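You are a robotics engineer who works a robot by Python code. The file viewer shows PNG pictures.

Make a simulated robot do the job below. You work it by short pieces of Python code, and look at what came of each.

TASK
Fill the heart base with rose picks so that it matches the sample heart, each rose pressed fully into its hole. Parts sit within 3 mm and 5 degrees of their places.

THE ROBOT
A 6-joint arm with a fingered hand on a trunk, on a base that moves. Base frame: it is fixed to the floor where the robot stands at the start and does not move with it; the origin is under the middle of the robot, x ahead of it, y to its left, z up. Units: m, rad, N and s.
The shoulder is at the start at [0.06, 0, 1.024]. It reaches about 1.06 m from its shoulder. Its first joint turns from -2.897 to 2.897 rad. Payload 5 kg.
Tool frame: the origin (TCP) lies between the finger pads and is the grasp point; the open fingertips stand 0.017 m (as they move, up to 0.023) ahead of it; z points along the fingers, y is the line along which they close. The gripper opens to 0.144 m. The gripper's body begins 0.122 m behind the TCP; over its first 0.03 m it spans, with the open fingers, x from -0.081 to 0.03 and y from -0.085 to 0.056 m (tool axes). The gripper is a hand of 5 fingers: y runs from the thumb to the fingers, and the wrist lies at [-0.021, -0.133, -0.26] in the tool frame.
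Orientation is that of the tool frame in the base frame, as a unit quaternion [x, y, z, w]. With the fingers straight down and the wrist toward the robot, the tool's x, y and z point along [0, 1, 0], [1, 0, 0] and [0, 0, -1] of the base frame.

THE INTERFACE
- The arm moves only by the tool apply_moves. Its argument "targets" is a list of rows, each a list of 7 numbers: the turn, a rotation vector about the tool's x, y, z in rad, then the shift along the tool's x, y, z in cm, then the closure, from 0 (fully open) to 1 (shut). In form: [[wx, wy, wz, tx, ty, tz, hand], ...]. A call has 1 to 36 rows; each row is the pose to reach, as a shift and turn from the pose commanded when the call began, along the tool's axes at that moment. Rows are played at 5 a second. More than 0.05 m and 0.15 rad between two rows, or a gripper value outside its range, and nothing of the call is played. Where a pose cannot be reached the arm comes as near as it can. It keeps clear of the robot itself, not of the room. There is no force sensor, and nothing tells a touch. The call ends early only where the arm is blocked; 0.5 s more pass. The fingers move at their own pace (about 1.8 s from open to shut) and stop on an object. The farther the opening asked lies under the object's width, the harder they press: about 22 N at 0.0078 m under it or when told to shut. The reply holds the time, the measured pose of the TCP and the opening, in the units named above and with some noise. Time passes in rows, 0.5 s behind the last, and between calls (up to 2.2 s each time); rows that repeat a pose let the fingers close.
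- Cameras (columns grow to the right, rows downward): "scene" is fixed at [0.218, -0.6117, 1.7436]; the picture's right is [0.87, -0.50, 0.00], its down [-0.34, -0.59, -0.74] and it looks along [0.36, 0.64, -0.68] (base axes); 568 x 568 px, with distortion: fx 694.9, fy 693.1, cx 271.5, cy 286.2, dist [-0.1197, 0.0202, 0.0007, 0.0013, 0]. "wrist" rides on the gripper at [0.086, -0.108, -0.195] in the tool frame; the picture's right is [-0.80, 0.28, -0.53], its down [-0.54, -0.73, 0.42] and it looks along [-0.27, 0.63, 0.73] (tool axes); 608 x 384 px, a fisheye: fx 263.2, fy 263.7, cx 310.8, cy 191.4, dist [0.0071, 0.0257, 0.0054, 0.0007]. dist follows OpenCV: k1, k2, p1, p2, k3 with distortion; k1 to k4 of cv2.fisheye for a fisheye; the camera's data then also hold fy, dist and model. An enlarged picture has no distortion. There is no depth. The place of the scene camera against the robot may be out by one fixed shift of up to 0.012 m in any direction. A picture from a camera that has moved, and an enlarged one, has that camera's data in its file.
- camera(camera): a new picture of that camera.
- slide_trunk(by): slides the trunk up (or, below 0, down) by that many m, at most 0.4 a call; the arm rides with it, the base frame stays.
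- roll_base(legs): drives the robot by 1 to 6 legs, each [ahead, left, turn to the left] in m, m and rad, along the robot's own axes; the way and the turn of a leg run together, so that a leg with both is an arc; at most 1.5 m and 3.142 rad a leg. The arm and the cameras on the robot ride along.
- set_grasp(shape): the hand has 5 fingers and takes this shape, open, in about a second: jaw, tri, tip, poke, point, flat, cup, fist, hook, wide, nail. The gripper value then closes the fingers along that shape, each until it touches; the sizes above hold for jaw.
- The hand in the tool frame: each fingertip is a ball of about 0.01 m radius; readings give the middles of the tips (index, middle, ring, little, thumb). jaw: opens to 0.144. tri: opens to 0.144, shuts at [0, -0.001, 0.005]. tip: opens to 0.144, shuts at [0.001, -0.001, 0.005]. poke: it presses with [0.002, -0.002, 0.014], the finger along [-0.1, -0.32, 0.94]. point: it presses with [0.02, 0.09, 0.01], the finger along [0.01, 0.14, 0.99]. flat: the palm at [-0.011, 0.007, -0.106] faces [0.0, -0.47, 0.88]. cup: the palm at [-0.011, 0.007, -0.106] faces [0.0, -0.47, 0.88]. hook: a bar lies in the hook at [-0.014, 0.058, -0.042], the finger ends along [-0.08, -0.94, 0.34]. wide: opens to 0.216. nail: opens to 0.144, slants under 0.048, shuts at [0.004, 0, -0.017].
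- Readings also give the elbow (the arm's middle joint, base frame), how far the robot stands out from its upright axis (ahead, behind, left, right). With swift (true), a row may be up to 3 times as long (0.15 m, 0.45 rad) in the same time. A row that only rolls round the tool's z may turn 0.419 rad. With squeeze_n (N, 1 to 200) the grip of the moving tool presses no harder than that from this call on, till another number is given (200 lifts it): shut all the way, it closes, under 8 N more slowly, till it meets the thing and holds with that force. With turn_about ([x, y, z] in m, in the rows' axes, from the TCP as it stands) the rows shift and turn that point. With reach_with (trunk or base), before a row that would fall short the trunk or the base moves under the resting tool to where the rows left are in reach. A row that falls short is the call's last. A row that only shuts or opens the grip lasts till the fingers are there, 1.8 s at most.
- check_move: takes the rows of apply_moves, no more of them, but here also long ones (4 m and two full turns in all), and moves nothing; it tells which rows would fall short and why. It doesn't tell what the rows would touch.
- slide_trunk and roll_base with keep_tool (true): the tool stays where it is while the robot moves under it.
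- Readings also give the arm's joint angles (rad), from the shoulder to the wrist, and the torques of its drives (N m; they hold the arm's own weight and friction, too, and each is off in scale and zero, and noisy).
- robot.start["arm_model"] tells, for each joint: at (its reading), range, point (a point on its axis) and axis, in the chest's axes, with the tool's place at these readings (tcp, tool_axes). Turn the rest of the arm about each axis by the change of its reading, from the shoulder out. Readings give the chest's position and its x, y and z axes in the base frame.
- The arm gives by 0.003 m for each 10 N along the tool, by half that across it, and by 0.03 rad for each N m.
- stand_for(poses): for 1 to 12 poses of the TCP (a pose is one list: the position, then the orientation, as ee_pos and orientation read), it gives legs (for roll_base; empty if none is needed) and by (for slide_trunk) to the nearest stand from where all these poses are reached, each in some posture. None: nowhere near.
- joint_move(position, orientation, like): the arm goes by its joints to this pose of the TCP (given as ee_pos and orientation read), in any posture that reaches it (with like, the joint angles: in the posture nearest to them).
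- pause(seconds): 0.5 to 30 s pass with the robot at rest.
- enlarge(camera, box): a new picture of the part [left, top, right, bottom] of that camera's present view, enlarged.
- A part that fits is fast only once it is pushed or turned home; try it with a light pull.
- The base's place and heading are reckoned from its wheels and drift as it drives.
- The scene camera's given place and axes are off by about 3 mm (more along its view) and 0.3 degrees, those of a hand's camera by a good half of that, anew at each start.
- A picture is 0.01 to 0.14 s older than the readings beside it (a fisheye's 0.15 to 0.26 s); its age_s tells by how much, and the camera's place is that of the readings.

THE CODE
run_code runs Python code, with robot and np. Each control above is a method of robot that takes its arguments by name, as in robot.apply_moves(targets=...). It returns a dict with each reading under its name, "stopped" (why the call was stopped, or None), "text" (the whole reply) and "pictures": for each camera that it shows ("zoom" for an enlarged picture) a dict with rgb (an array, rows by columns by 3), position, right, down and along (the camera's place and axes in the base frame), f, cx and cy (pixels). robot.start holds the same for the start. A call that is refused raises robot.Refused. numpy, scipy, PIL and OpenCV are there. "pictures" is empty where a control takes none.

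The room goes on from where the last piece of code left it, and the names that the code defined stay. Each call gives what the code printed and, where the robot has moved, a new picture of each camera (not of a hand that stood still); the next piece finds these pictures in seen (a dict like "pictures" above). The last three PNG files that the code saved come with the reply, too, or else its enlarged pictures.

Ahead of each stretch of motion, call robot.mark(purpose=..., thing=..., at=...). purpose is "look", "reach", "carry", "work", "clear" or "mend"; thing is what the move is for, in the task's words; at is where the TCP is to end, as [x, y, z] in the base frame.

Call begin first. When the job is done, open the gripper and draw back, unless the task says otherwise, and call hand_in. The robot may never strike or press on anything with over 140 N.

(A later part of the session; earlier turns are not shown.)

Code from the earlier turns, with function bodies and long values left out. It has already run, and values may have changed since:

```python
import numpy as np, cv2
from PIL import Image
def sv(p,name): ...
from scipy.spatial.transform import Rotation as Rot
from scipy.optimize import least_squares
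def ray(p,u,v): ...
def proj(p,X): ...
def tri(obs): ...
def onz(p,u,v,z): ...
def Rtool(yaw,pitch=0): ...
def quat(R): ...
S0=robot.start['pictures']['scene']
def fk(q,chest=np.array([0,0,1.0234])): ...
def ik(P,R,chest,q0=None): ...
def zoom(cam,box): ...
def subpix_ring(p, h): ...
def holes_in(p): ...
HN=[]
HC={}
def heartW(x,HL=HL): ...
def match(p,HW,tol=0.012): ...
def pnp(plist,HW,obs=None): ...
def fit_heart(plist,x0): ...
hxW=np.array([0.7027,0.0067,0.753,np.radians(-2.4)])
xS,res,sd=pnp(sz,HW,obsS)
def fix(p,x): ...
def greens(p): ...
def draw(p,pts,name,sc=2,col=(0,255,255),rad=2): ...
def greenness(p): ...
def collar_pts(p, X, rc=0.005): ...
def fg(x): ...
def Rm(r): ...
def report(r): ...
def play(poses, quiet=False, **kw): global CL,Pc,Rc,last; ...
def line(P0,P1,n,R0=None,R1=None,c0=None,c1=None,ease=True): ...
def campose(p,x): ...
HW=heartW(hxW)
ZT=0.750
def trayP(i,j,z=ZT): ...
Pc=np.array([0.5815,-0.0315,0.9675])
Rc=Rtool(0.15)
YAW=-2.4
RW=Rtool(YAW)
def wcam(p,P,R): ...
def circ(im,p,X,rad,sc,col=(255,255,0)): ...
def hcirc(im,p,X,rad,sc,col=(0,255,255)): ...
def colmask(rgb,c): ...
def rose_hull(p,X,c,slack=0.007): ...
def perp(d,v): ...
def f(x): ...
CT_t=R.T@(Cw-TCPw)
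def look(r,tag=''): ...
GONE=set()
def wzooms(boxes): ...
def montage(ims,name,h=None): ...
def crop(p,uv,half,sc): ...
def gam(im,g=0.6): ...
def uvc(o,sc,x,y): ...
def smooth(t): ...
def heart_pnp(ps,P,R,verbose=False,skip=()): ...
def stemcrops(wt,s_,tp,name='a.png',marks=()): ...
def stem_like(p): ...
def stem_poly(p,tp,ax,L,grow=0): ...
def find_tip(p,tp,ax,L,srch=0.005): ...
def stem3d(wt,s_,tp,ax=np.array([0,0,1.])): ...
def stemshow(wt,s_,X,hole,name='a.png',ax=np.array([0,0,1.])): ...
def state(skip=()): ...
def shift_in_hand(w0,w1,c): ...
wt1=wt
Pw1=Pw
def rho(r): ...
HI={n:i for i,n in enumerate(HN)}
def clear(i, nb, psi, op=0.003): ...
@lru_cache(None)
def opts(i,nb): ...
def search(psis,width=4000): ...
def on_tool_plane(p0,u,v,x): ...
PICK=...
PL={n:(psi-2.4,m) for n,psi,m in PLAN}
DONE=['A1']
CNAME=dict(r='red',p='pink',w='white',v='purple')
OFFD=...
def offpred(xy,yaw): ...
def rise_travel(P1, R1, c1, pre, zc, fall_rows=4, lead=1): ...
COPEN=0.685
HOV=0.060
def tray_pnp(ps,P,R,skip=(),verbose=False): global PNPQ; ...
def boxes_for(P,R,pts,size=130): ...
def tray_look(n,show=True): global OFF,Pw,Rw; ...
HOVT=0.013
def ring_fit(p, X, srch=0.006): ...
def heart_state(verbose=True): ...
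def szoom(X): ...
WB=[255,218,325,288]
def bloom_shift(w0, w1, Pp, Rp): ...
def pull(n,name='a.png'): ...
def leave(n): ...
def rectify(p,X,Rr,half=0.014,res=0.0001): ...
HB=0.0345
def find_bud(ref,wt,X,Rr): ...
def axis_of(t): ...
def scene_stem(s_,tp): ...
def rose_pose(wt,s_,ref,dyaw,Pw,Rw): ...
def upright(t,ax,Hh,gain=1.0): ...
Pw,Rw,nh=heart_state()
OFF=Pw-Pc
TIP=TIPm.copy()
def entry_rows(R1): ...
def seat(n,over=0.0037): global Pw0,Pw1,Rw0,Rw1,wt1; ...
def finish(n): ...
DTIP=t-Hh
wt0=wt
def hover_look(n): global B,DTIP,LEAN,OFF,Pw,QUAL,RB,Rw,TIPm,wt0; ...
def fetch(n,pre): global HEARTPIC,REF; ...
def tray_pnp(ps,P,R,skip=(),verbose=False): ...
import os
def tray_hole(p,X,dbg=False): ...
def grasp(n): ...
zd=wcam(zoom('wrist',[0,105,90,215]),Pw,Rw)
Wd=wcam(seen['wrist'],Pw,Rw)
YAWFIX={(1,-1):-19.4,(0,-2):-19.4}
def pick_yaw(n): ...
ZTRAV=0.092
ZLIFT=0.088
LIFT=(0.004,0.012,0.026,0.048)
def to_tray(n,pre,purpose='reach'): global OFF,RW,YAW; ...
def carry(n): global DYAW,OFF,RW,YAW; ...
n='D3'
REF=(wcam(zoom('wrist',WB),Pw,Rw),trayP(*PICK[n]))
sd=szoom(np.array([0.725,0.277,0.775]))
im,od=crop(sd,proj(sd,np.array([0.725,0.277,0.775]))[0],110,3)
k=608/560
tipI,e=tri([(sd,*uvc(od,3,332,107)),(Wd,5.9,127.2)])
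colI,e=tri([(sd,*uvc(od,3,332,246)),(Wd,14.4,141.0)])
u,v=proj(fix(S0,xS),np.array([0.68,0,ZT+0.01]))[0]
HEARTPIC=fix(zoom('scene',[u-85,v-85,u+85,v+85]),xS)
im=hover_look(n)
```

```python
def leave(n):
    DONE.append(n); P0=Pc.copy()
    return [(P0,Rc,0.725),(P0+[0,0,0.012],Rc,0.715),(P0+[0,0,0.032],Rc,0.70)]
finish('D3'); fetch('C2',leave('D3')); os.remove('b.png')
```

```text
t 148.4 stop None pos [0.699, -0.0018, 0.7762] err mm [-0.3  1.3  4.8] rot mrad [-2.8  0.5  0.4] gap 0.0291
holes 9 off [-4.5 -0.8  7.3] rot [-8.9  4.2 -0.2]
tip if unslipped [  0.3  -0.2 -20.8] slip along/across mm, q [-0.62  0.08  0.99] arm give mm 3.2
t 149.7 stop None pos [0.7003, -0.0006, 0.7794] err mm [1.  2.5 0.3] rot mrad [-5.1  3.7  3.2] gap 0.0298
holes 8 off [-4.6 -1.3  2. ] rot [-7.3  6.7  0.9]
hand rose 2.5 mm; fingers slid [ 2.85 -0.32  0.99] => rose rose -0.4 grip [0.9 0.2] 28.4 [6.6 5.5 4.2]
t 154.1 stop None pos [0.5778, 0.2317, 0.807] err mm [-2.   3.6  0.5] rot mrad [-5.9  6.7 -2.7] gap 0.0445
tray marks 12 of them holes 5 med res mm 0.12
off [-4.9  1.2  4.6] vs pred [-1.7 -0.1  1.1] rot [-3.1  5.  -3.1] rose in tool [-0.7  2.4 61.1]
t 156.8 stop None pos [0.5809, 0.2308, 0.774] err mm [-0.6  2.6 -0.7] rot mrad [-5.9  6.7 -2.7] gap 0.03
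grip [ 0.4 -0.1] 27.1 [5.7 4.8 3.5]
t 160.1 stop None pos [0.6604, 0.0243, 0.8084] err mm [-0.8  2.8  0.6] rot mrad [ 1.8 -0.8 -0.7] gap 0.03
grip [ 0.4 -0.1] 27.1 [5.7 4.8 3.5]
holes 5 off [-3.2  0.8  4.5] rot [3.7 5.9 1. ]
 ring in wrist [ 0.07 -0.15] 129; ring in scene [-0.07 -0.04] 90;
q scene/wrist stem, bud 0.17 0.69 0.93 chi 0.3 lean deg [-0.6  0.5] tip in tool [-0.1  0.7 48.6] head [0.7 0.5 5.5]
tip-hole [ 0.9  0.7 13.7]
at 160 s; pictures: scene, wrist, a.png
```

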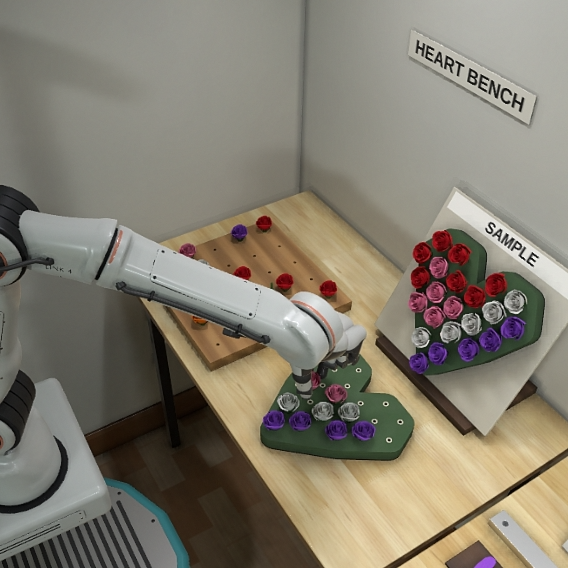

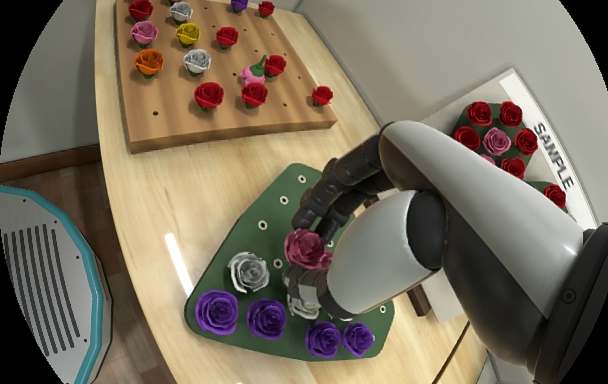

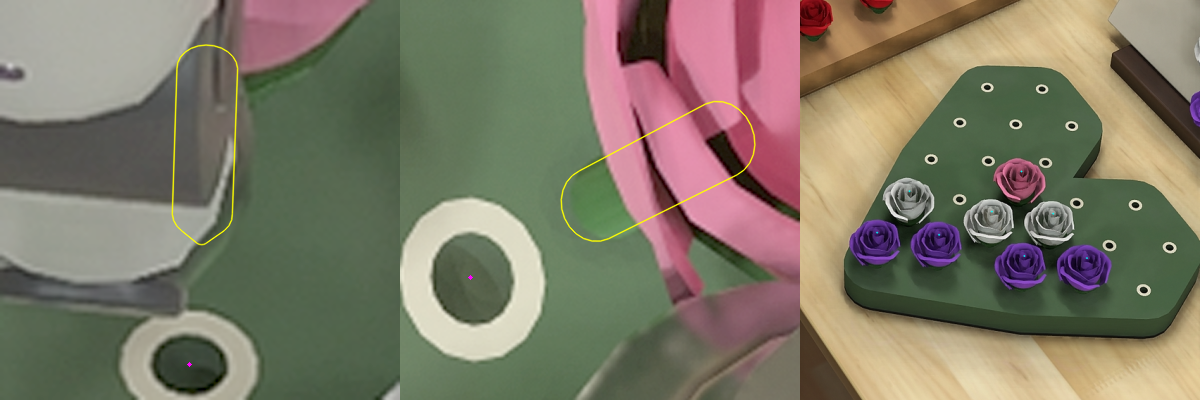

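```python
zd2=wcam(zoom('wrist',[225,40,290,105]),Pw,Rw); sv(zd2,'c.png')
finish('C2'); fetch('D2',leave('C2')); os.remove('b.png')
```

```text
t 162.2 stop None pos [0.6618, 0.0232, 0.7734] err mm [1.5 2.4 3.2] rot mrad [-1.8  0.8 -0.7] gap 0.0298
holes 4 off [-2.5 -0.1  6.9] rot [2.7 3.2 0.8]
tip if unslipped [  0.8  -0.9 -21.6] slip along/across mm, q [-1.1  -0.27  0.76] arm give mm 2.4
t 163.5 stop None pos [0.6608, 0.0246, 0.7758] err mm [ 0.5  3.8 -1.3] rot mrad [-1.8  0.8 -0.7] gap 0.0299
holes 4 off [-2.3  0.4  3.9] rot [ 2.3  6.7 -5. ]
hand rose 4.0 mm; fingers slid [3.16 0.79 0.87] => rose rose 0.8 grip [ 0.4 -0.5] 28.1 [6.  6.9 4.8]
t 168.9 stop None pos [0.6391, 0.4925, 0.8063] err mm [-0.3  3.7 -0.9] rot mrad [-3.7  1.5 -0.9] gap 0.046
tray marks 12 of them holes 5 med res mm 0.22
off [-1.5  1.2  3.1] vs pred [ 0.9 -0.5  0.3] rot [ 0.8  1.9 -0.4] rose in tool [ 1.4  0.6 60.3]
t 171.1 stop None pos [0.6376, 0.4923, 0.7736] err mm [-0.8  3.  -2.6] rot mrad [-3.7  1.5 -0.9] gap 0.0329
grip [1.3 0.8] 28.1 [5.4 4.9 4.4]
t 175.9 stop None pos [0.7005, 0.0456, 0.8098] err mm [-0.7  2.   2.1] rot mrad [-9.   5.8  4.8] gap 0.0315
grip [-1.9  1.3] 27.0 [4.7 5.1 4.9]
holes 6 off [-3.2 -0.6  4.7] rot [-11.9   5.9  -1.6]
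 ring in wrist [-0.02 -0.12] 124; ring in scene [-1.56  0.11] 78;
q scene/wrist stem, bud 0.93 0.92 0.88 chi 3.4 lean deg [0.3 0.1] tip in tool [ 0.2  1.3 47.5] head [-0.3  1.4  4.5]
tip-hole [ 1.5 -0.8 14.8]
at 176 s; pictures: scene, wrist, c.png, a.png
```

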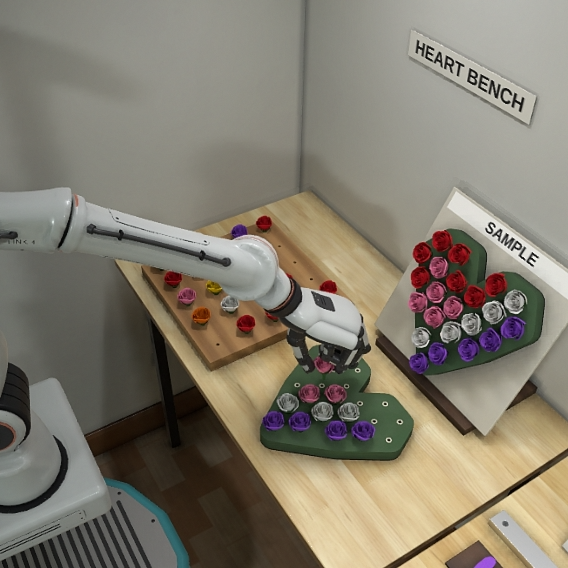

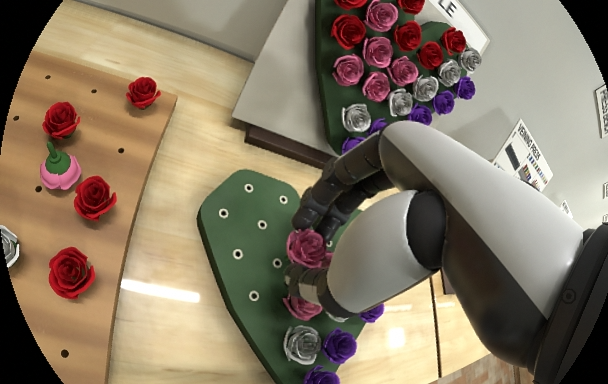

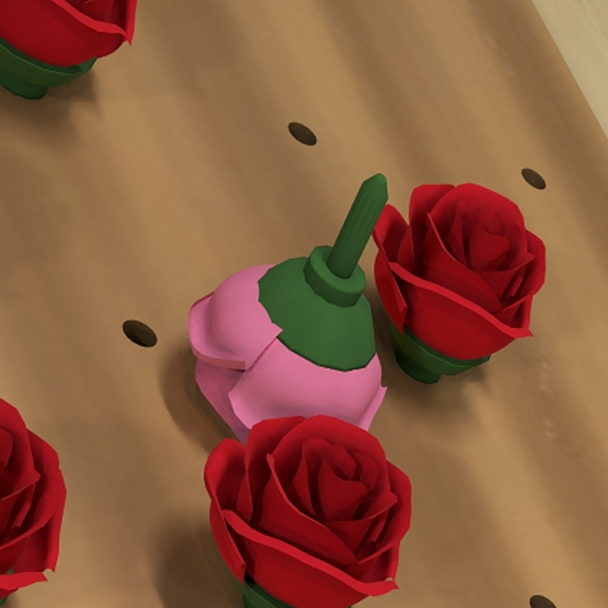

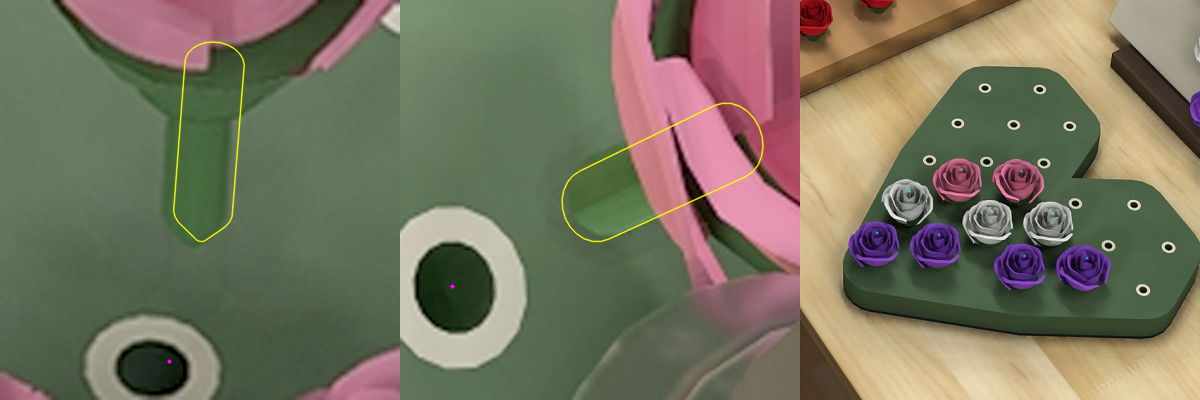

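```python
hx0=hxW.copy()
def refit_heart(pics):
    global hxW,HW
    L=[(p,np.array([o for o in match(p,HW,0.006) if HN[o[0]] not in DONE])) for p in pics]; L=[(p,o) for p,o in L if len(o)]
    ids={int(i) for p,o in L for i in o[:,0]}
    if not ids: print('no holes seen'); return
    def f(x):
        H_=heartW(np.array([x[0],x[1],ZT,x[2]]))
        return np.concatenate([((proj(p,H_[o[:,0].astype(int)])-o[:,1:])*1.25/p['f']*1e3).ravel() for p,o in L]+[[(x[2]-hxW[3])/0.003*0.05]])
    s=least_squares(f,[hxW[0],hxW[1],hxW[3]],x_scale=1e-3,loss='soft_l1',f_scale=0.1)
    hxW=np.array([s.x[0],s.x[1],ZT,s.x[2]]); HW=heartW(hxW)
    print('heart from',len(ids),'holes: shift mm',((hxW-hx0)[:2]*1000).round(2),'turn deg',np.degrees(hxW[3]-hx0[3]).round(2),'rms',np.sqrt(np.mean(s.fun**2)).round(2))
refit_heart([HEARTPIC])
print('inverted tip',tri([(zd2,380,176),(Wd,5.9,127.2),(sd,*uvc(od,3,332,107))]),'collar',tri([(zd2,336,269),(Wd,14.4,141.0),(sd,*uvc(od,3,332,246))]))
def fetch(n,pre):
    global HEARTPIC,REF
    to_tray(n,pre); tray_look(n,show=False)
    e=Rw.T@(trayP(*PICK[n])-Pw); REF=(wcam(zoom('wrist',WB),Pw,Rw),trayP(*PICK[n]))
    assert PNPQ[0]>=3 and PNPQ[1]<0.6 and np.hypot(e[0],e[1])<0.006, 'tray view unsure'
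    u,v=proj(fix(S0,xS),np.array([0.68,0,ZT+0.01]))[0]; HEARTPIC=fix(zoom('scene',[u-85,v-85,u+85,v+85]),xS)
    refit_heart([HEARTPIC,szoom(np.array([0.74,0.055,ZT])),szoom(np.array([0.745,-0.06,ZT]))])
    grasp(n); carry(n); im=hover_look(n)
    montage([im,draw(HEARTPIC,[HW[HI[k]]+[0,0,.0365] for k in DONE],None,1,rad=1)],'a.png',h=400)
OFFD.pop(); montage([hover_look('D2')],'a.png',h=400); os.remove('c.png')
```

```text
heart from 13 holes: shift mm [-1.22  0.23] turn deg 0.41 rms 0.03
inverted tip (array([0.72598259, 0.27816047, 0.80770042]), [np.float64(0.0002763044592851288), np.float64(0.0006484961691068661), np.float64(0.0003979539286341573)]) collar (array([0.72655708, 0.27908175, 0.78627721]), [np.float64(0.0003924325479905162), np.float64(0.0007922063805637072), np.float64(0.0005489445070692696)])
holes 6 off [-4.8 -0.4  4.7] rot [-12.4   5.6   5.4]
 ring in wrist [-0.   -0.11] 116; ring in scene [ 0.   -0.19] 79;
q scene/wrist stem, bud 0.92 0.92 0.89 chi 1.7 lean deg [-0.3  0.3] tip in tool [ 0.1  2.  47.7] head [-0.3  1.6  4.6]
tip-hole [ 2.3 -1.  14.7]
at 176 s; pictures: a.png
```

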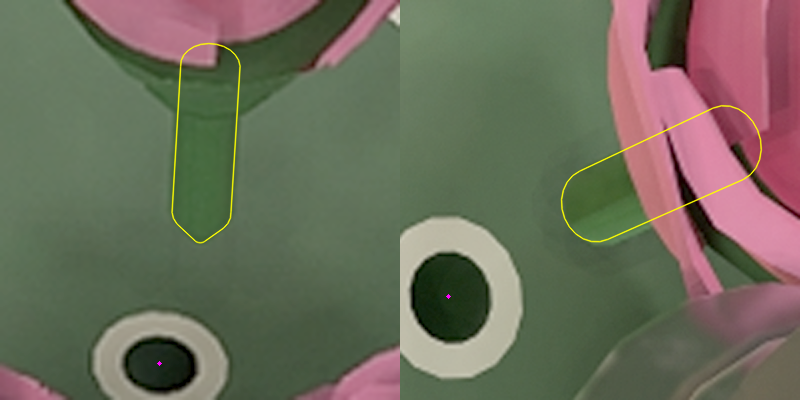

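```python
finish('D2'); fetch('C1',leave('D2')); os.remove('b.png')
```

```text
t 177.9 stop None pos [0.6996, 0.046, 0.773] err mm [0.7 1.3 4. ] rot mrad [-7.2 -0.2  7.6] gap 0.0316
holes 6 off [-4.4 -0.9  6.6] rot [-11.8  -1.    6.3]
tip if unslipped [  0.7  -0.6 -22. ] slip along/across mm, q [-0.9  -0.24  0.98] arm give mm 1.9
t 179.2 stop None pos [0.7002, 0.047, 0.7767] err mm [1.3 2.3 1.2] rot mrad [-7.9  4.2  4.8] gap 0.0333
holes 5 off [-5.3 -0.9  3. ] rot [-10.7   6.2   3.9]
hand rose 2.8 mm; fingers slid [ 1.99 -0.74  0.99] => rose rose 0.8 grip [-0.7  1.6] 28.2 [6.4 6.  3.9]
t 183.7 stop None pos [0.577, 0.361, 0.8038] err mm [-0.3  3.3 -2.5] rot mrad [-2.6 -1.1  1.7] gap 0.0455
tray marks 9 of them holes 4 med res mm 0.09
off [-2.7  1.   2.6] vs pred [ 0.3 -0.7 -1.1] rot [-0.2 -3.5  2.4] rose in tool [ 1.3  0.9 58.9]
heart from 12 holes: shift mm [-1.22  0.17] turn deg 0.41 rms 0.05
t 185.9 stop None pos [0.5762, 0.3603, 0.7767] err mm [-0.8  2.  -0. ] rot mrad [-1.9  0.7  1.7] gap 0.0305
grip [-0.9  0.3] 27.5 [6.9 5.3 3.9]
t 189.8 stop None pos [0.6626, 0.0699, 0.8087] err mm [1.5 3.8 0.8] rot mrad [-2.8  3.5  3.8] gap 0.028
grip [-1.5  0.2] 27.3 [7.  5.3 4.4]
holes 3 off [-3.   0.4  2.8] rot [0.3 1.2 1.6]
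 ring in wrist [ 0.05 -0.11] 118; ring in scene [-0.11  0.01] 87;
q scene/wrist stem, bud 0.21 0.92 0.9 chi 0.7 lean deg [-0.2 -0.4] tip in tool [ 0.9  0.  48.8] head [ 0.8 -0.3  5.7]
tip-hole [-0.1  0.2 11.9]
at 190 s; pictures: scene, wrist, a.png
```

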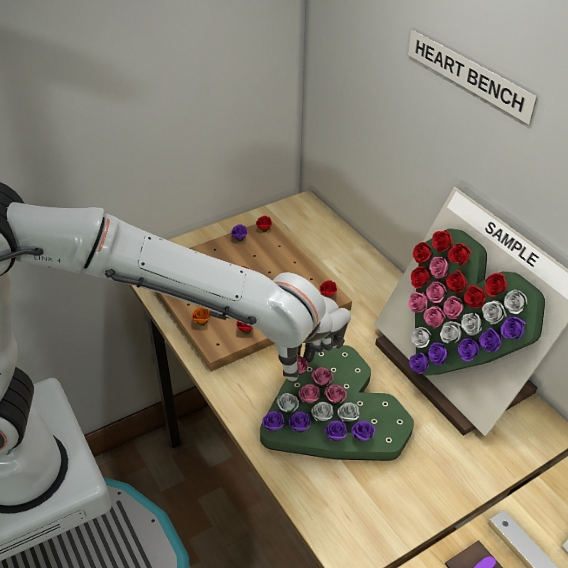

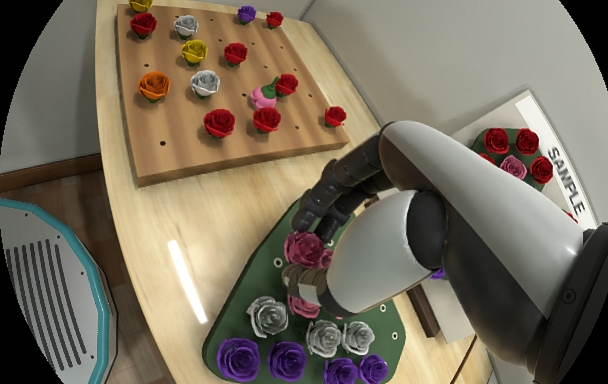

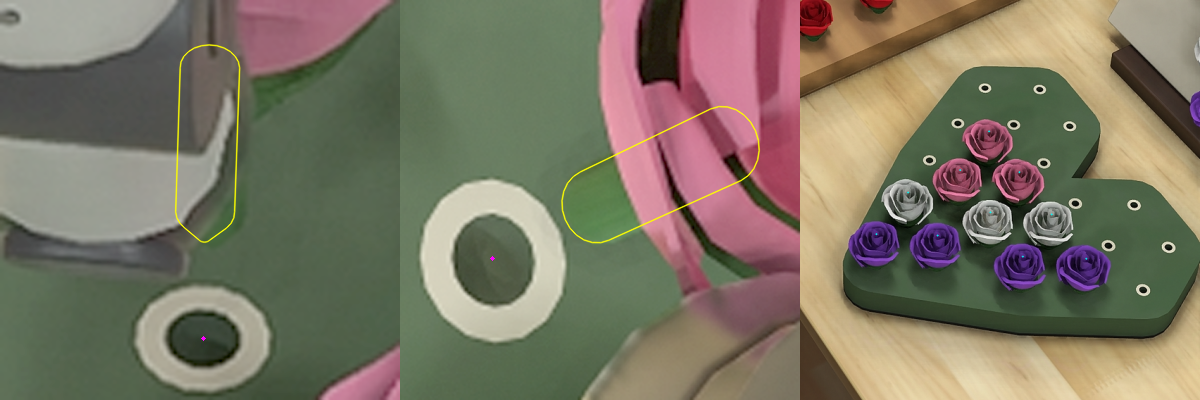

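```python
n='C1'; Hh=HW[HI[n]]; s_=szoom(Hh+[0,0,0.02]); t=Hh+DTIP; d=t-wt0['position']; d/=np.linalg.norm(d)
im,o=crop(s_,proj(s_,t)[0]+[0,-8],32,10); im=gam(im,0.6); lk=np.repeat((crop(dict(rgb=(stem_like(s_)*255).astype(np.uint8)),proj(s_,t)[0]+[0,-8],32,10)[0])[...,None],3,2)
for k,col in((0,(255,255,0)),(0.002,(255,0,0)),(0.004,(0,255,255))):
    poly=(stem_poly(s_,t+d*k,np.array([0,0,1.]),0.02)-o+.5)*10-.5
    cv2.polylines(lk,[np.round(poly*16).astype(np.int32)],True,col,1,cv2.LINE_AA,4)
print(d); montage([im,lk],'a.png',h=480)
```

```text
[ 0.49184966  0.00710912 -0.87065112]
at 190 s; pictures: a.png
```

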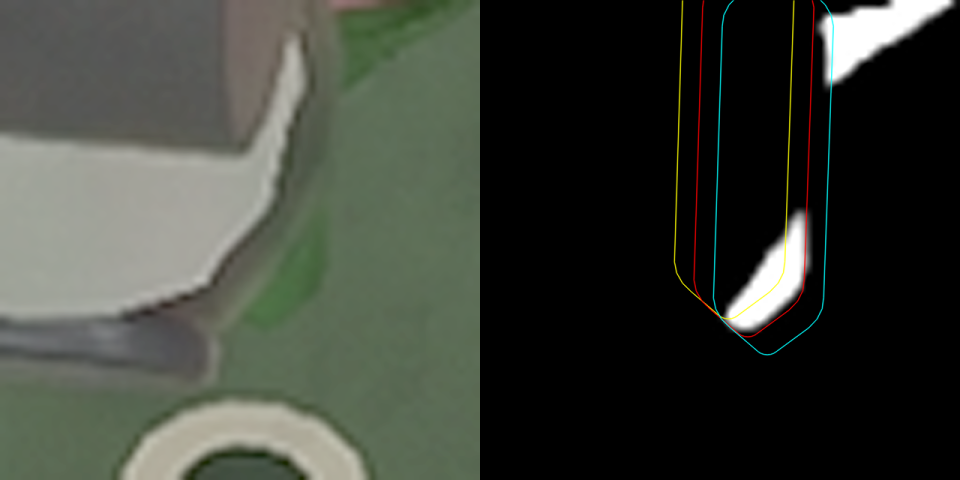

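```python
def heart_state(verbose=True):
    free=[HW[i] for i in range(22) if HN[i] not in DONE]
    P,R=Pc+OFF,Rc; ps=wzooms(boxes_for(P,R,free,120)); L=[]
    for p0 in ps:
        p=wcam(p0,P,R); o=[x for x in match(p,HW,0.009) if HN[x[0]] not in DONE]
        if o: L.append((p,np.array(o)))
    nh=len({int(i) for p,o in L for i in o[:,0]}); T_=[]
    def f(x):
        Rr=Rot.from_rotvec(x[3:]).as_matrix()
        return np.concatenate([(proj(fix(p,x),HW[o[:,0].astype(int)])-o[:,1:]).ravel()*(0.25/p['f'])*1e3 for p,o in L]+[perp(Rr@d,X-p['position']-x[:3])*1e3*0.1 for p,X,d in T_]+[x[3:]/0.005*0.04,(x[:3]+np.cross(x[3:],-R@CT_t))/0.002*0.04])
    s=least_squares(f,np.zeros(6),loss='soft_l1',f_scale=0.1,x_scale=1e-3)
    if nh<8:
        cand=[ij for ij in GONE if ij[1]<=0]; used=set()
        for p0 in wzooms(boxes_for(P,R,[trayP(*ij) for ij in cand],120)[:4]):
            p=wcam(p0,P,R); q=fix(p,s.x)
            for ij in cand:
                h=tray_hole(q,trayP(*ij))
                if h and ij not in used: T_.append((p,trayP(*ij),ray(p,*h))); used.add(ij)
        s=least_squares(f,s.x,loss='soft_l1',f_scale=0.1,x_scale=1e-3)
    Rn=Rot.from_rotvec(s.x[3:]).as_matrix()@R; Pn=P+R@CT_t+s.x[:3]-Rn@CT_t
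    if verbose: print('holes',nh,'+',len(T_),'off',((Pn-Pc)*1000).round(1),'rot',(Rot.from_matrix(Rn@Rc.T).as_rotvec()*1000).round(1))
    return Pn,Rn,nh
t=t+0.002*d; Pw,Rw,nh=heart_state(); OFF=Pw-Pc; wt0=wcam(wt0,Pw,Rw); TIPm=Rw.T@(t-Pw); DTIP=t-Hh; B=Pc-DTIP; RB=Rc; print(TIPm,DTIP)
finish('C1'); fetch('D1',leave('C1')); os.remove('b.png')
```

```text
holes 2 + 7 off [-3.9  0.4  3.6] rot [ 2.6 -0.1  4. ]
[-0.00040697  0.0014473   0.05125858] [0.00085412 0.00021338 0.01017464]
t 191.8 stop None pos [0.6599, 0.0684, 0.7756] err mm [-0.3  2.5  1.9] rot mrad [-2.7 -1.   2. ] gap 0.0291
holes 2 + 7 off [-3.5  0.1  5.9] rot [ 2.1 -3.1  4.2]
tip if unslipped [  0.6  -0.3 -21.6] slip along/across mm, q [-0.27 -0.48  0.87] arm give mm 2.4
t 193.0 stop None pos [0.6607, 0.0686, 0.7793] err mm [ 0.5  2.7 -1.3] rot mrad [-3.6  1.7  3.8] gap 0.0283
holes 2 + 7 off [-4.5  0.1  2.3] rot [ 0.2 -2.   4.6]
hand rose 3.3 mm; fingers slid [2.88 0.3  0.87] => rose rose 0.4 grip [-2.2  0.4] 27.9 [5.4 5.8 4.9]
t 197.7 stop None pos [0.7735, 0.304, 0.8064] err mm [ 0.5  4.6 -0.8] rot mrad [-4.6  6.5  0.4] gap 0.0419
tray marks 11 of them holes 7 med res mm 0.14
off [-3.4 -0.4  2.7] vs pred [-0.   0.4 -0.2] rot [-2.8  0.9 -0.5] rose in tool [ 0.3  0.9 59.8]
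heart from 11 holes: shift mm [-2.12 -0.11] turn deg 0.85 rms 0.05
t 199.8 stop None pos [0.7726, 0.303, 0.7749] err mm [-0.4  4.  -1.7] rot mrad [-4.6  6.5  0.4] gap 0.0318
grip [-2.1  0.5] 27.8 [6.  4.8 4.1]
t 203.0 stop None pos [0.699, 0.0919, 0.8082] err mm [-0.5  3.6  0.5] rot mrad [-3.   7.7  0.4] gap 0.0279
grip [-3.   0.9] 27.1 [5.4 4.8 5.2]
holes 3 + 5 off [-4.9 -1.   6.9] rot [-2.   0.8  2. ]
 ring in wrist [-0.01 -0.07] 131; ring in scene [-0.06 -0.07] 75;
q scene/wrist stem, bud 0.93 0.91 0.8 chi 3.1 lean deg [-1.8 -1.4] tip in tool [ 1.6  2.5 49.1] head [0.1 1.5 6. ]
tip-hole [ 1.6 -0.1 15.5]
at 203 s; pictures: scene, wrist, a.png
```

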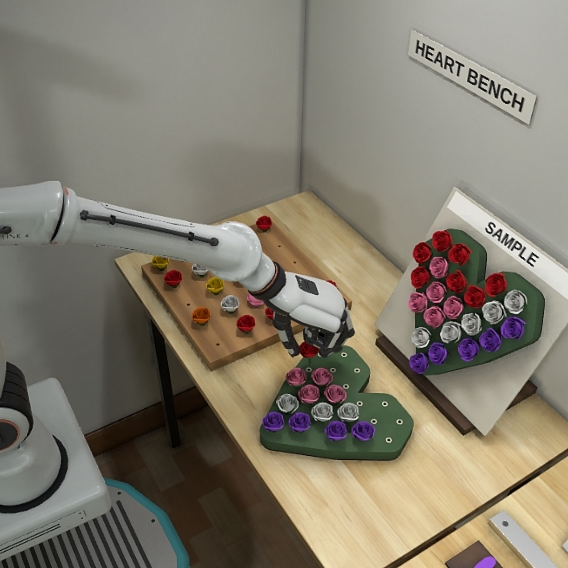

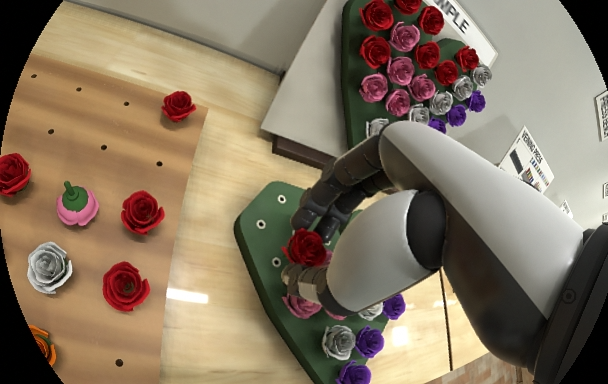

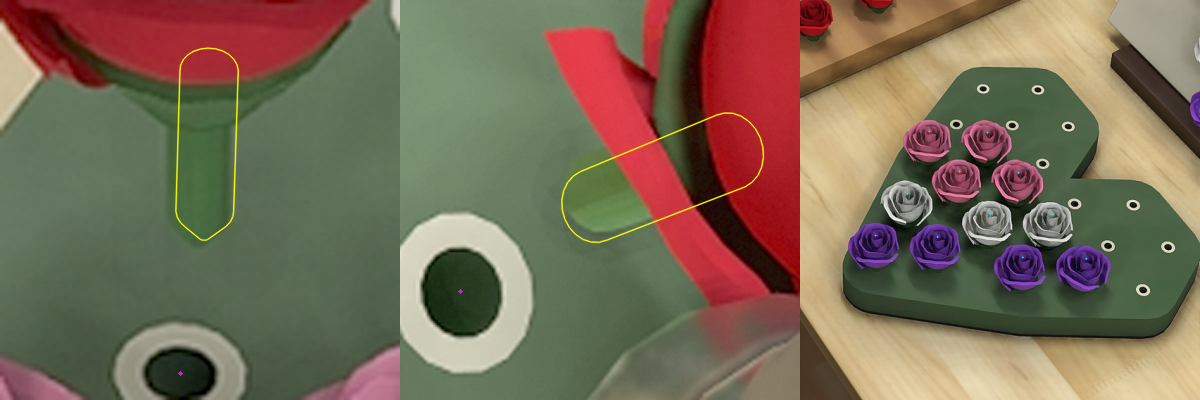

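```python
for nm,p in [('old scene',sd),('zd2',zd2)]+[('scene now',szoom(np.array([x,y,ZT]))) for x,y in[(0.8,0.42),(0.6,0.26),(0.8,0.3)]]:
    for ij in sorted(GONE):
        h=tray_hole(p,trayP(*ij))
        if h: print(nm,ij,((onz(p,*h,ZT)-trayP(*ij))*1000).round(2)[:2])
for b in([20,55,180,185],[80,320,160,384]):
    p=wcam(zoom('wrist',b),Pw,Rw)
    for ij in sorted(GONE):
        h=tray_hole(p,trayP(*ij))
        if h: print('wrist now',ij,((onz(p,*h,ZT)-trayP(*ij))*1000).round(2)[:2])
p=wcam(zoom('wrist',[230,180,320,280]),Pw,Rw)
for h in holes_in(p):
    X=onz(p,h[0],h[1],ZT); k=np.linalg.norm(HW-X,axis=1).argmin(); print(HN[k],((X-HW[k])*1000).round(2))
print(last['ee_pos'],Pw.round(4)); Image.fromarray(np.zeros((8,8,3),np.uint8)).save('a.png')
```

```text
old scene (0, -1) [0.36 0.41]
old scene (1, -2) [0.16 0.39]
old scene (1, 0) [0.07 0.48]
old scene (1, 1) [-0.02  0.69]
old scene (2, -1) [-0.08  0.54]
old scene (2, 0) [-0.16  0.59]
zd2 (0, -1) [ 0.23 -0.09]
zd2 (1, 0) [-0.37 -0.77]
zd2 (2, 0) [-1.09 -1.37]
scene now (2, 0) [-0.09  0.59]
scene now (2, 1) [-0.16  0.8 ]
scene now (-2, -2) [0.76 0.07]
scene now (-2, 0) [0.6  0.38]
scene now (2, 0) [-0.14  0.47]
scene now (2, 1) [-0.17  0.63]
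wrist now (1, -2) [0.38 0.02]
wrist now (1, -1) [ 0.21 -0.13]
wrist now (1, 0) [ 0.24 -0.25]
wrist now (2, -1) [ 0.19 -0.03]
wrist now (2, 0) [ 0.   -0.33]
wrist now (2, 1) [ 0.06 -0.19]
wrist now (-2, -2) [ 0.88 -0.52]
E1 [-0.01 -0.09  0.  ]
F1 [0.04 0.04 0.  ]
[0.699, 0.0919, 0.8082] [0.6945 0.0872 0.8146]
at 203 s; pictures: a.png
```

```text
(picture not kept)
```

```python
TMARK={}
def heart_state(verbose=True,hover=False):
    global TMARK
    free=[HW[i] for i in range(22) if HN[i] not in DONE]
    P=Pc+(np.r_[OFF[:2],0.0042] if hover else OFF); R=Rot.from_rotvec([-0.003+0.0002*np.clip(YAW,-20,25),0.005,0.001]).as_matrix()@Rc
    ps=wzooms(boxes_for(P,R,free,120)) if free else []; L=[]
    for p0 in ps:
        p=wcam(p0,P,R); o=[x for x in match(p,HW,0.009) if HN[x[0]] not in DONE]
        if o: L.append((p,np.array(o)))
    nh=len({int(i) for p,o in L for i in o[:,0]}); T_=[]; sg=np.array([0.0015,0.0015,0.0006 if hover else 0.004]); wm=1 if nh>=5 else 0.4
    def f(x):
        Rr=Rot.from_rotvec(x[3:]).as_matrix()
        return np.concatenate([(proj(fix(p,x),HW[o[:,0].astype(int)])-o[:,1:]).ravel()*(0.25/p['f'])*1e3*wm for p,o in L]+[perp(Rr@d,X-p['position']-x[:3])*1e3*0.4 for p,X,d in T_]+[x[3:]/0.004*0.04,(x[:3]+np.cross(x[3:],-R@CT_t))/sg*0.04])
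    s=least_squares(f,np.zeros(6),loss='soft_l1',f_scale=0.1,x_scale=1e-3)
    if hover: TMARK={}
    if nh<8:
        cand=[ij for ij in GONE if ij[1]<=0]; used=set()
        for p0 in wzooms(boxes_for(P,R,[trayP(*ij) for ij in cand],120)[:4]):
            p=wcam(p0,P,R); q=fix(p,s.x)
            for ij in cand:
                h=tray_hole(q,trayP(*ij))
                if h and ij not in used:
                    used.add(ij)
                    if hover: TMARK[ij]=onz(q,*h,ZT)
                    elif ij in TMARK: T_.append((p,TMARK[ij],ray(p,*h)))
        if T_: s=least_squares(f,s.x,loss='soft_l1',f_scale=0.1,x_scale=1e-3)
    Rn=Rot.from_rotvec(s.x[3:]).as_matrix()@R; Pn=P+R@CT_t+s.x[:3]-Rn@CT_t
    if verbose: print('holes',nh,'+',len(T_),'off',((Pn-Pc)*1000).round(1),'rot',(Rot.from_matrix(Rn@Rc.T).as_rotvec()*1000).round(1))
    return Pn,Rn,nh
def hover_look(n):
    global Pw,Rw,OFF,wt0,B,RB,TIPm,DTIP,QUAL,LEAN
    Hh=HW[HI[n]]; Pw,Rw,nh=heart_state(hover=True); OFF=Pw-Pc
    if nh>=5: OFFD.append((Pc[:2].copy(),YAW,OFF.copy()))
    wt=wcam(zoom('wrist',WB),Pw,Rw); s_=szoom(Hh+[0,0,0.02]); ro=[]
    for nm,p in(('wrist',wt),('scene',s_)):
        h=ring_fit(p,Hh,0.003); ro.append(((onz(p,*h[0],ZT)-Hh)*1000)[:2]); print(' ring in',nm,ro[-1].round(2),round(float(h[1])),end=';')
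    print(); t,ax,QUAL=rose_pose(wt,s_,REF,DYAW,Pw,Rw); LEAN=np.degrees(np.arccos(ax[2])); print('tip-hole',((t-Hh)*1000).round(1))
    TIPm=Rw.T@(t-Pw); DTIP=t-Hh; wt0=wt
    B,RB=upright(t,ax,Hh) if LEAN>2.3 else (Pc-DTIP,Rc)
    return stemshow(wt,s_,t,Hh,None,ax)
OFF=offpred(Pc[:2],YAW); montage([hover_look('D1')],'a.png',h=300)
```

```text
holes 3 + 0 off [-4.5 -1.2  5.6] rot [-7.5 -0.2  1.2]
 ring in wrist [ 0.16 -0.01] 130; ring in scene [-0.06 -0.08] 75;
q scene/wrist stem, bud 0.93 0.9 0.8 chi 3.1 lean deg [-1.8 -1.3] tip in tool [ 2.   2.  48.3] head [0.4 1.2 5.2]
tip-hole [ 1.7  0.1 15.1]
at 203 s; pictures: a.png
```

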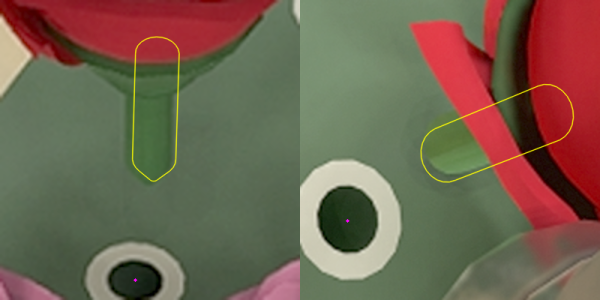

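```python
PL['E4']=(-2.4+0.8,'top')
for k in PL:
    if k not in DONE and k not in('D1','E4'): PL[k]=(PL[k][0]+0.8,PL[k][1])
finish('D1'); fetch('E4',leave('D1')); os.remove('b.png')
```

```text
t 204.9 stop None pos [0.6991, 0.0918, 0.7736] err mm [1.4 3.6 5. ] rot mrad [-5.6  1.   3.2] gap 0.0294
holes 2 + 5 off [-3.  -1.   6.6] rot [-10.2  -3.4   2.3]
tip if unslipped [  1.7   0.1 -23.1] slip along/across mm, q [-1.53 -0.66  0.87] arm give mm 0.9
t 206.2 stop None pos [0.6991, 0.0918, 0.7739] err mm [ 1.4  3.6 -0.2] rot mrad [-3.9  2.1  0.4] gap 0.0314
holes 2 + 5 off [-2.8 -1.1  1.2] rot [-8.9 -1.   2.1]
hand rose 0.0 mm; fingers slid [ 0.03 -0.23  0.99] => rose rose 0.0 grip [-0.4  1.1] 27.7 [6.5 5.8 4.1]
Traceback (most recent call last):
  File "code66", line 5, in <module>
    finish('D1'); fetch('E4',leave('D1')); os.remove('b.png')
    ~~~~~~^^^^^^
  File "code46", line 19, in finish
    up,sl=pull(n,'b.png'); assert up>1.8 and up-sl[0]<1.3, 'came loose?'
                                  ^^^^^^^^^^^^^^^^^^^^^^^
AssertionError: came loose?
at 206 s; pictures: scene, wrist, b.png
```

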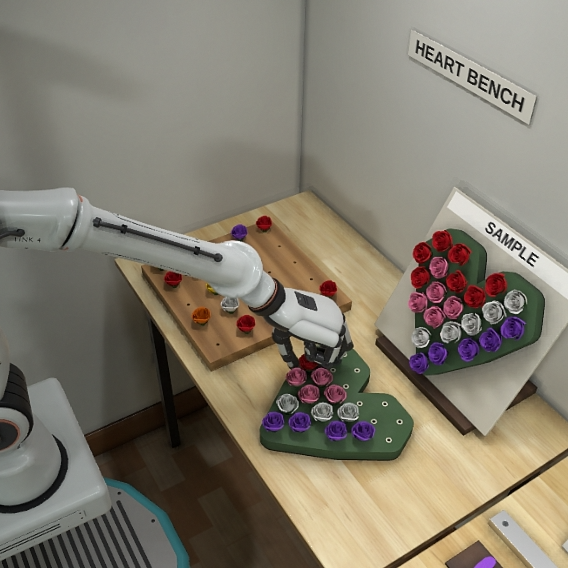

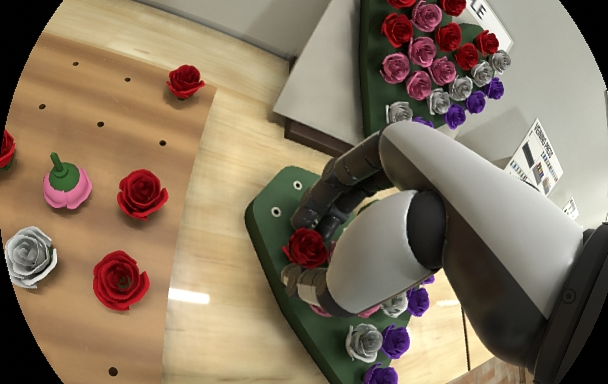

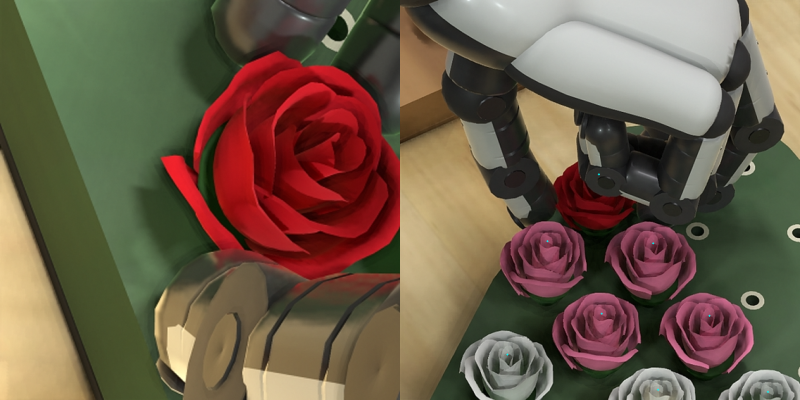

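```python
def pull(n,name='a.png',rows=(0.0,0.002,0.004,0.0047)):
    Hh=HW[HI[n]]; Z=np.r_[B[:2],last['ee_pos'][2]]; z1=last['ee_pos'][2]
    robot.mark(purpose='work',thing=f'light pull on the {CNAME[HC[n]]} rose',at=(Z+[0,0,0.0045]).tolist())
    r=play([(Z+[0,0,d],Rc,1.0) for d in rows],squeeze_n=1.5)
    Pw2,Rw2,nh=heart_state(); wt2=wcam(zoom('wrist',WB),Pw2,Rw2); sl=bloom_shift(wt1,wt2,Pw1,Rw1); up=(Pw2-Pw1)[2]*1000
    print('hand rose',up.round(1),'mm (read',round((r['ee_pos'][2]-z1)*1000,1),'); fingers slid',np.round(sl,2),'=> rose rose',round(up-sl[0],1),'grip',*rho(r))
    s_=szoom(Hh+[0,0,0.02]); montage([wt2['rgb'],draw(s_,[HW[HI[k]]+[0,0,.0365] for k in DONE+[n]],None,1,rad=1)],name,h=400)
    return up,sl
def carry(n):
    global OFF,RW,YAW,DYAW
    YAW1=PL[n][0]; R1=Rtool(YAW1); Hh=HW[HI[n]]; off1=offpred(Hh[:2],YAW1); DYAW=YAW1-YAW
    P1=Hh+[0,0,HOVT]-R1@TIP-off1; P0=Pc.copy(); R0=Rc
    robot.mark(purpose='carry',thing=f'{CNAME[HC[n]]} rose pick to its hole in the heart base',at=(P1-[0,0,HOVT+0.02]).tolist())
    zc=P0[2]+ZLIFT; o=[(P0+[0,0,dz],R0,1.0) for dz in LIFT]
    D_=np.linalg.norm((P1-P0)[:2]); w=Rot.from_matrix(R0.T@R1).as_rotvec(); m=int(np.ceil(max(1.5*D_/0.044,1.5*np.linalg.norm(w)/0.14,7)))
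    zs={1:P0[2]+0.072,2:zc-0.003,m-2:zc-0.002,m-1:zc-0.009,m:P1[2]+0.030}
    for k in range(1,m+1):
        s=smooth(k/m); p=P0+(P1-P0)*s; p[2]=zs.get(k,zc); o.append((p,R0@Rot.from_rotvec(w*s).as_matrix(),1.0))
    o+=[(P1+[0,0,0.012],R1,1.0),(P1+[0,0,0.003],R1,1.0),(P1+[0,0,0.0004],R1,1.0),(P1,R1,1.0)]
    r=play(o); GONE.add(PICK[n]); OFF=off1; RW=R1; YAW=YAW1; print('grip',*rho(r)); return r
up,sl=pull('D1','b.png',rows=(0.002,0.004,0.0047)); assert up>1.8 and up-sl[0]<1.3
fetch('E4',leave('D1')); os.remove('b.png')
```

```text
t 207.0 stop None pos [0.6979, 0.0914, 0.776] err mm [ 0.2  3.2 -2.6] rot mrad [-6.3  5.4  0.4] gap 0.0308
holes 2 + 5 off [-3.3 -1.2 -1. ] rot [-11.6   1.5   3.4]
hand rose 2.4 mm (read 2.1 ); fingers slid [ 2.05 -0.33  0.99] => rose rose 0.4 grip [0.5 1.1] 28.1 [6.4 5.8 4.9]
t 210.5 stop None pos [0.708, 0.2349, 0.805] err mm [-1.8  2.1 -1.6] rot mrad [-6.3  5.4  0.4] gap 0.0447
tray marks 18 of them holes 9 med res mm 0.13
off [-5.4 -2.1  1.8] vs pred [-1.5 -1.7 -1.6] rot [-7.5  3.  -1.2] rose in tool [ 3.1  1.6 58.3]
heart from 9 holes: shift mm [-2.6  -0.08] turn deg 1.13 rms 0.05
t 212.6 stop None pos [0.7116, 0.238, 0.7773] err mm [ 0.3  3.5 -0.9] rot mrad [-6.3  5.4  0.4] gap 0.0306
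grip [-5.9  0.4] 29.0 [5.8 6.5 3. ]
t 216.3 stop None pos [0.7343, -0.0207, 0.809] err mm [-0.6  3.9  0.5] rot mrad [-1.4 -1.4 -3.2] gap 0.0296
grip [-4.   0.6] 27.5 [6.4 5.2 4.4]
holes 6 + 0 off [-3.1 -0.8  4.1] rot [-0.3  3.7 -1.6]
 ring in wrist [ 0.03 -0.13] 153; ring in scene [ 0.01 -0.12] 95;
q scene/wrist stem, bud 0.94 0.92 0.83 chi 3.4 lean deg [ 1.4 -0.1] tip in tool [-2.6 -1.2 50.4] head [-2.7 -0.3  6.6]
tip-hole [-1.1 -2.5 12.2]
at 216 s; pictures: scene, wrist, a.png
```

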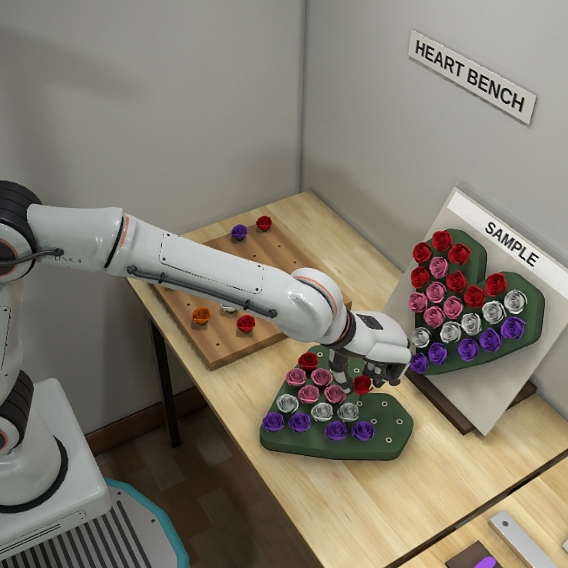

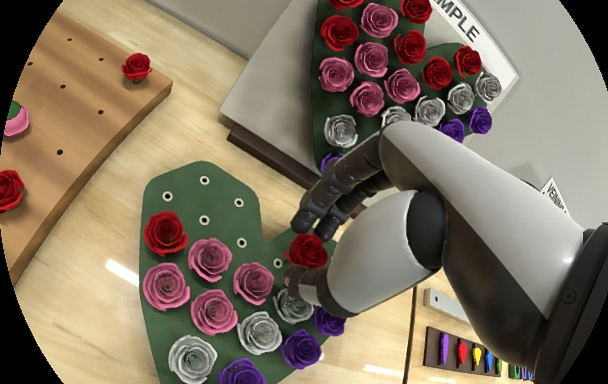

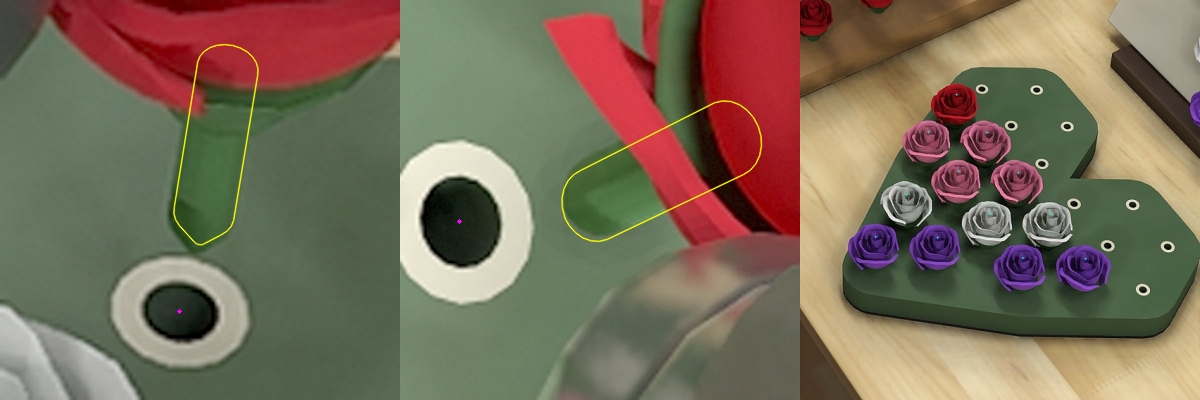

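```python
CREL=0.745
def set_in(n):
    global Pw1,Rw1,wt1
    Hh=HW[HI[n]]; th=Rw@(np.array(last['fingertips'][4])-TIPm); th=(RB@Rc.T@th)[2]; dep=float(np.clip(th-0.0385,0.006,0.010))
    robot.mark(purpose='carry',thing=f'{CNAME[HC[n]]} rose pick into its hole',at=(B-[0,0,dep]).tolist())
    o=entry_rows(RB)+[(B+[0,0,z],RB,1.0) for z in(-0.001,-dep+0.002,-dep,-dep)]+[(B+[0,0,-dep],RB,CREL)]
    r=play(o); print('depth',round(dep*1000,1),'thumb height',round((th-dep)*1000,1),'grip',*rho(r)); return dep
def rose_height(n,show=None):
    # bud from the wrist view and from the scene view
    Hh=HW[HI[n]]; P_,R_,nh=heart_state(); wt=wcam(zoom('wrist',WB),P_,R_); s_=szoom(Hh+[0,0,0.02]); best=None
    for h in(0,0.006,0.012):
        q,ub,dy=find_bud(REF,wt,Hh+[0,0,HB+h],Rot.from_euler('z',DYAW,degrees=True).as_matrix())
        if best is None or q>best[0]: best=(q,ub)
    d=ray(wt,*best[1]); k=(Hh-wt['position'])[:2]@d[:2]/(d[:2]@d[:2]); X=wt['position']+k*d
    print('bud match',round(best[0],2),'stands proud by mm',((X[2]-ZT-HB)*1000).round(1),'side miss',(np.linalg.norm((X-Hh)[:2])*1000).round(1))
    if show: montage([draw(wt,[Hh+[0,0,HB]],None,1),draw(s_,[HW[HI[k]]+[0,0,.0365] for k in DONE+[n]],None,1,rad=1)],show,h=450)
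    return X[2]-ZT-HB,best[0],P_,R_
n='E4'; dep=set_in(n); out=rose_height(n,'a.png')
```

```text
t 218.8 stop None pos [0.7375, -0.0213, 0.7922] err mm [1.5 0.7 3.5] rot mrad [-5.6  2.9 -0.4] gap 0.0367
depth 7.6 thumb height 38.5 grip [-5.5  2.1] 29.4 [4.7 6.2 3.1]
holes 5 + 6 off [-4.1 -2.1  6.9] rot [-2.6  7.1 -1.3]
bud match 0.73 stands proud by mm 20.8 side miss 0.2
at 219 s; pictures: scene, wrist, a.png
```

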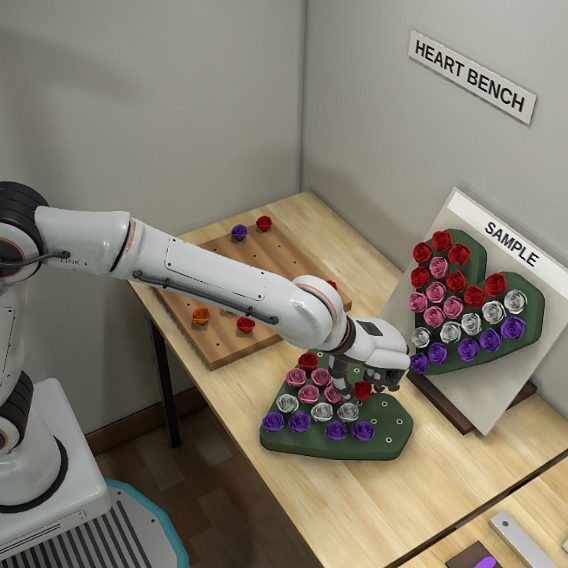

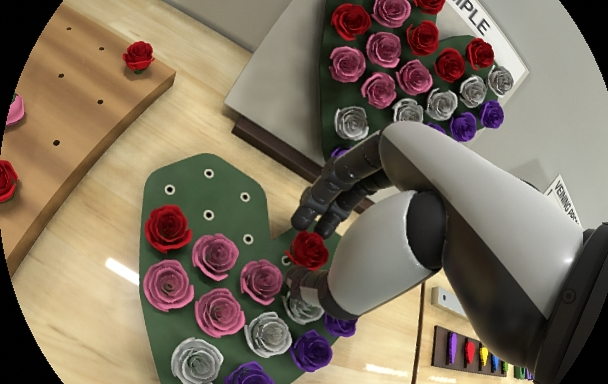

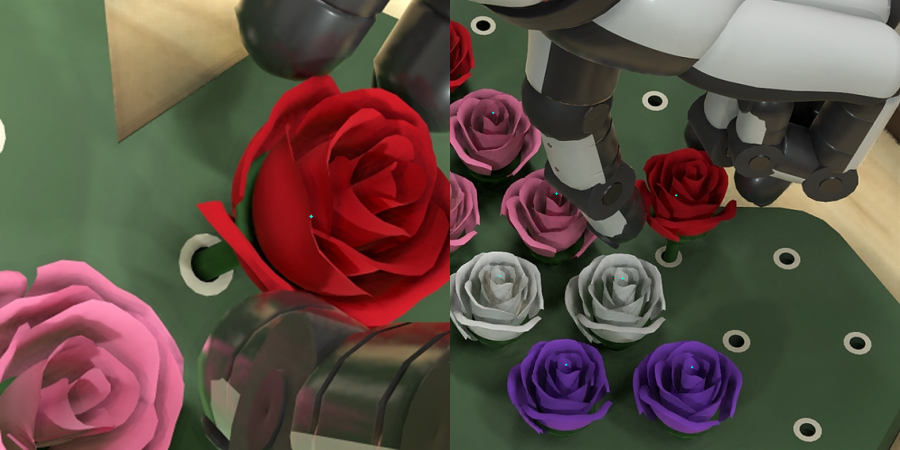

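```python
Hh=HW[HI[n]]; P_,R_=out[2:]; wt=wcam(zoom('wrist',[265,218,335,288]),P_,R_); s_=szoom(Hh+[0,0,0.02])
q,ub,dy=find_bud(REF,wt,Hh+[0.002,-0.002,HB+0.016],Rot.from_euler('z',DYAW,degrees=True).as_matrix()); print(q,ub)
a,oa=crop(s_,proj(s_,Hh+[0,0,0.025])[0],100,3)
d=ray(wt,*ub); pts_=[wt['position']+d*(ZT+h-wt['position'][2])/d[2] for h in(0.046,0.050,0.054)]
print([((p-Hh)*1000).round(1) for p in pts_]); print('TCP-hole',((P_-Hh)*1000).round(1),'tips',[((P_+R_@np.array(last['fingertips'][k])-Hh)*1000).round(1) for k in(0,1,4)])
a=gam(a,0.7)
for p in pts_+[Hh]:
    u,v=(proj(s_,p)[0]-oa+.5)*3-.5; cv2.circle(a,(int(u),int(v)),2,(0,255,255),-1)
montage([a,gam(draw(wt,[pts_[0],Hh],None,1),0.7)],'a.png',h=600)
```

```text
0.7520887851715088 [435.90407581 244.83399712]
[array([ 5.3, -4.7, 46. ]), array([ 3.1, -2.6, 50. ]), array([ 0.9, -0.6, 54. ])]
TCP-hole [ 0.5  1.4 45.6] tips [array([26.1, 13.2, 40.7]), array([ 30.9, -11.3,  39.3]), array([-26.6,  -0.2,  42.7])]
at 219 s; pictures: a.png
```

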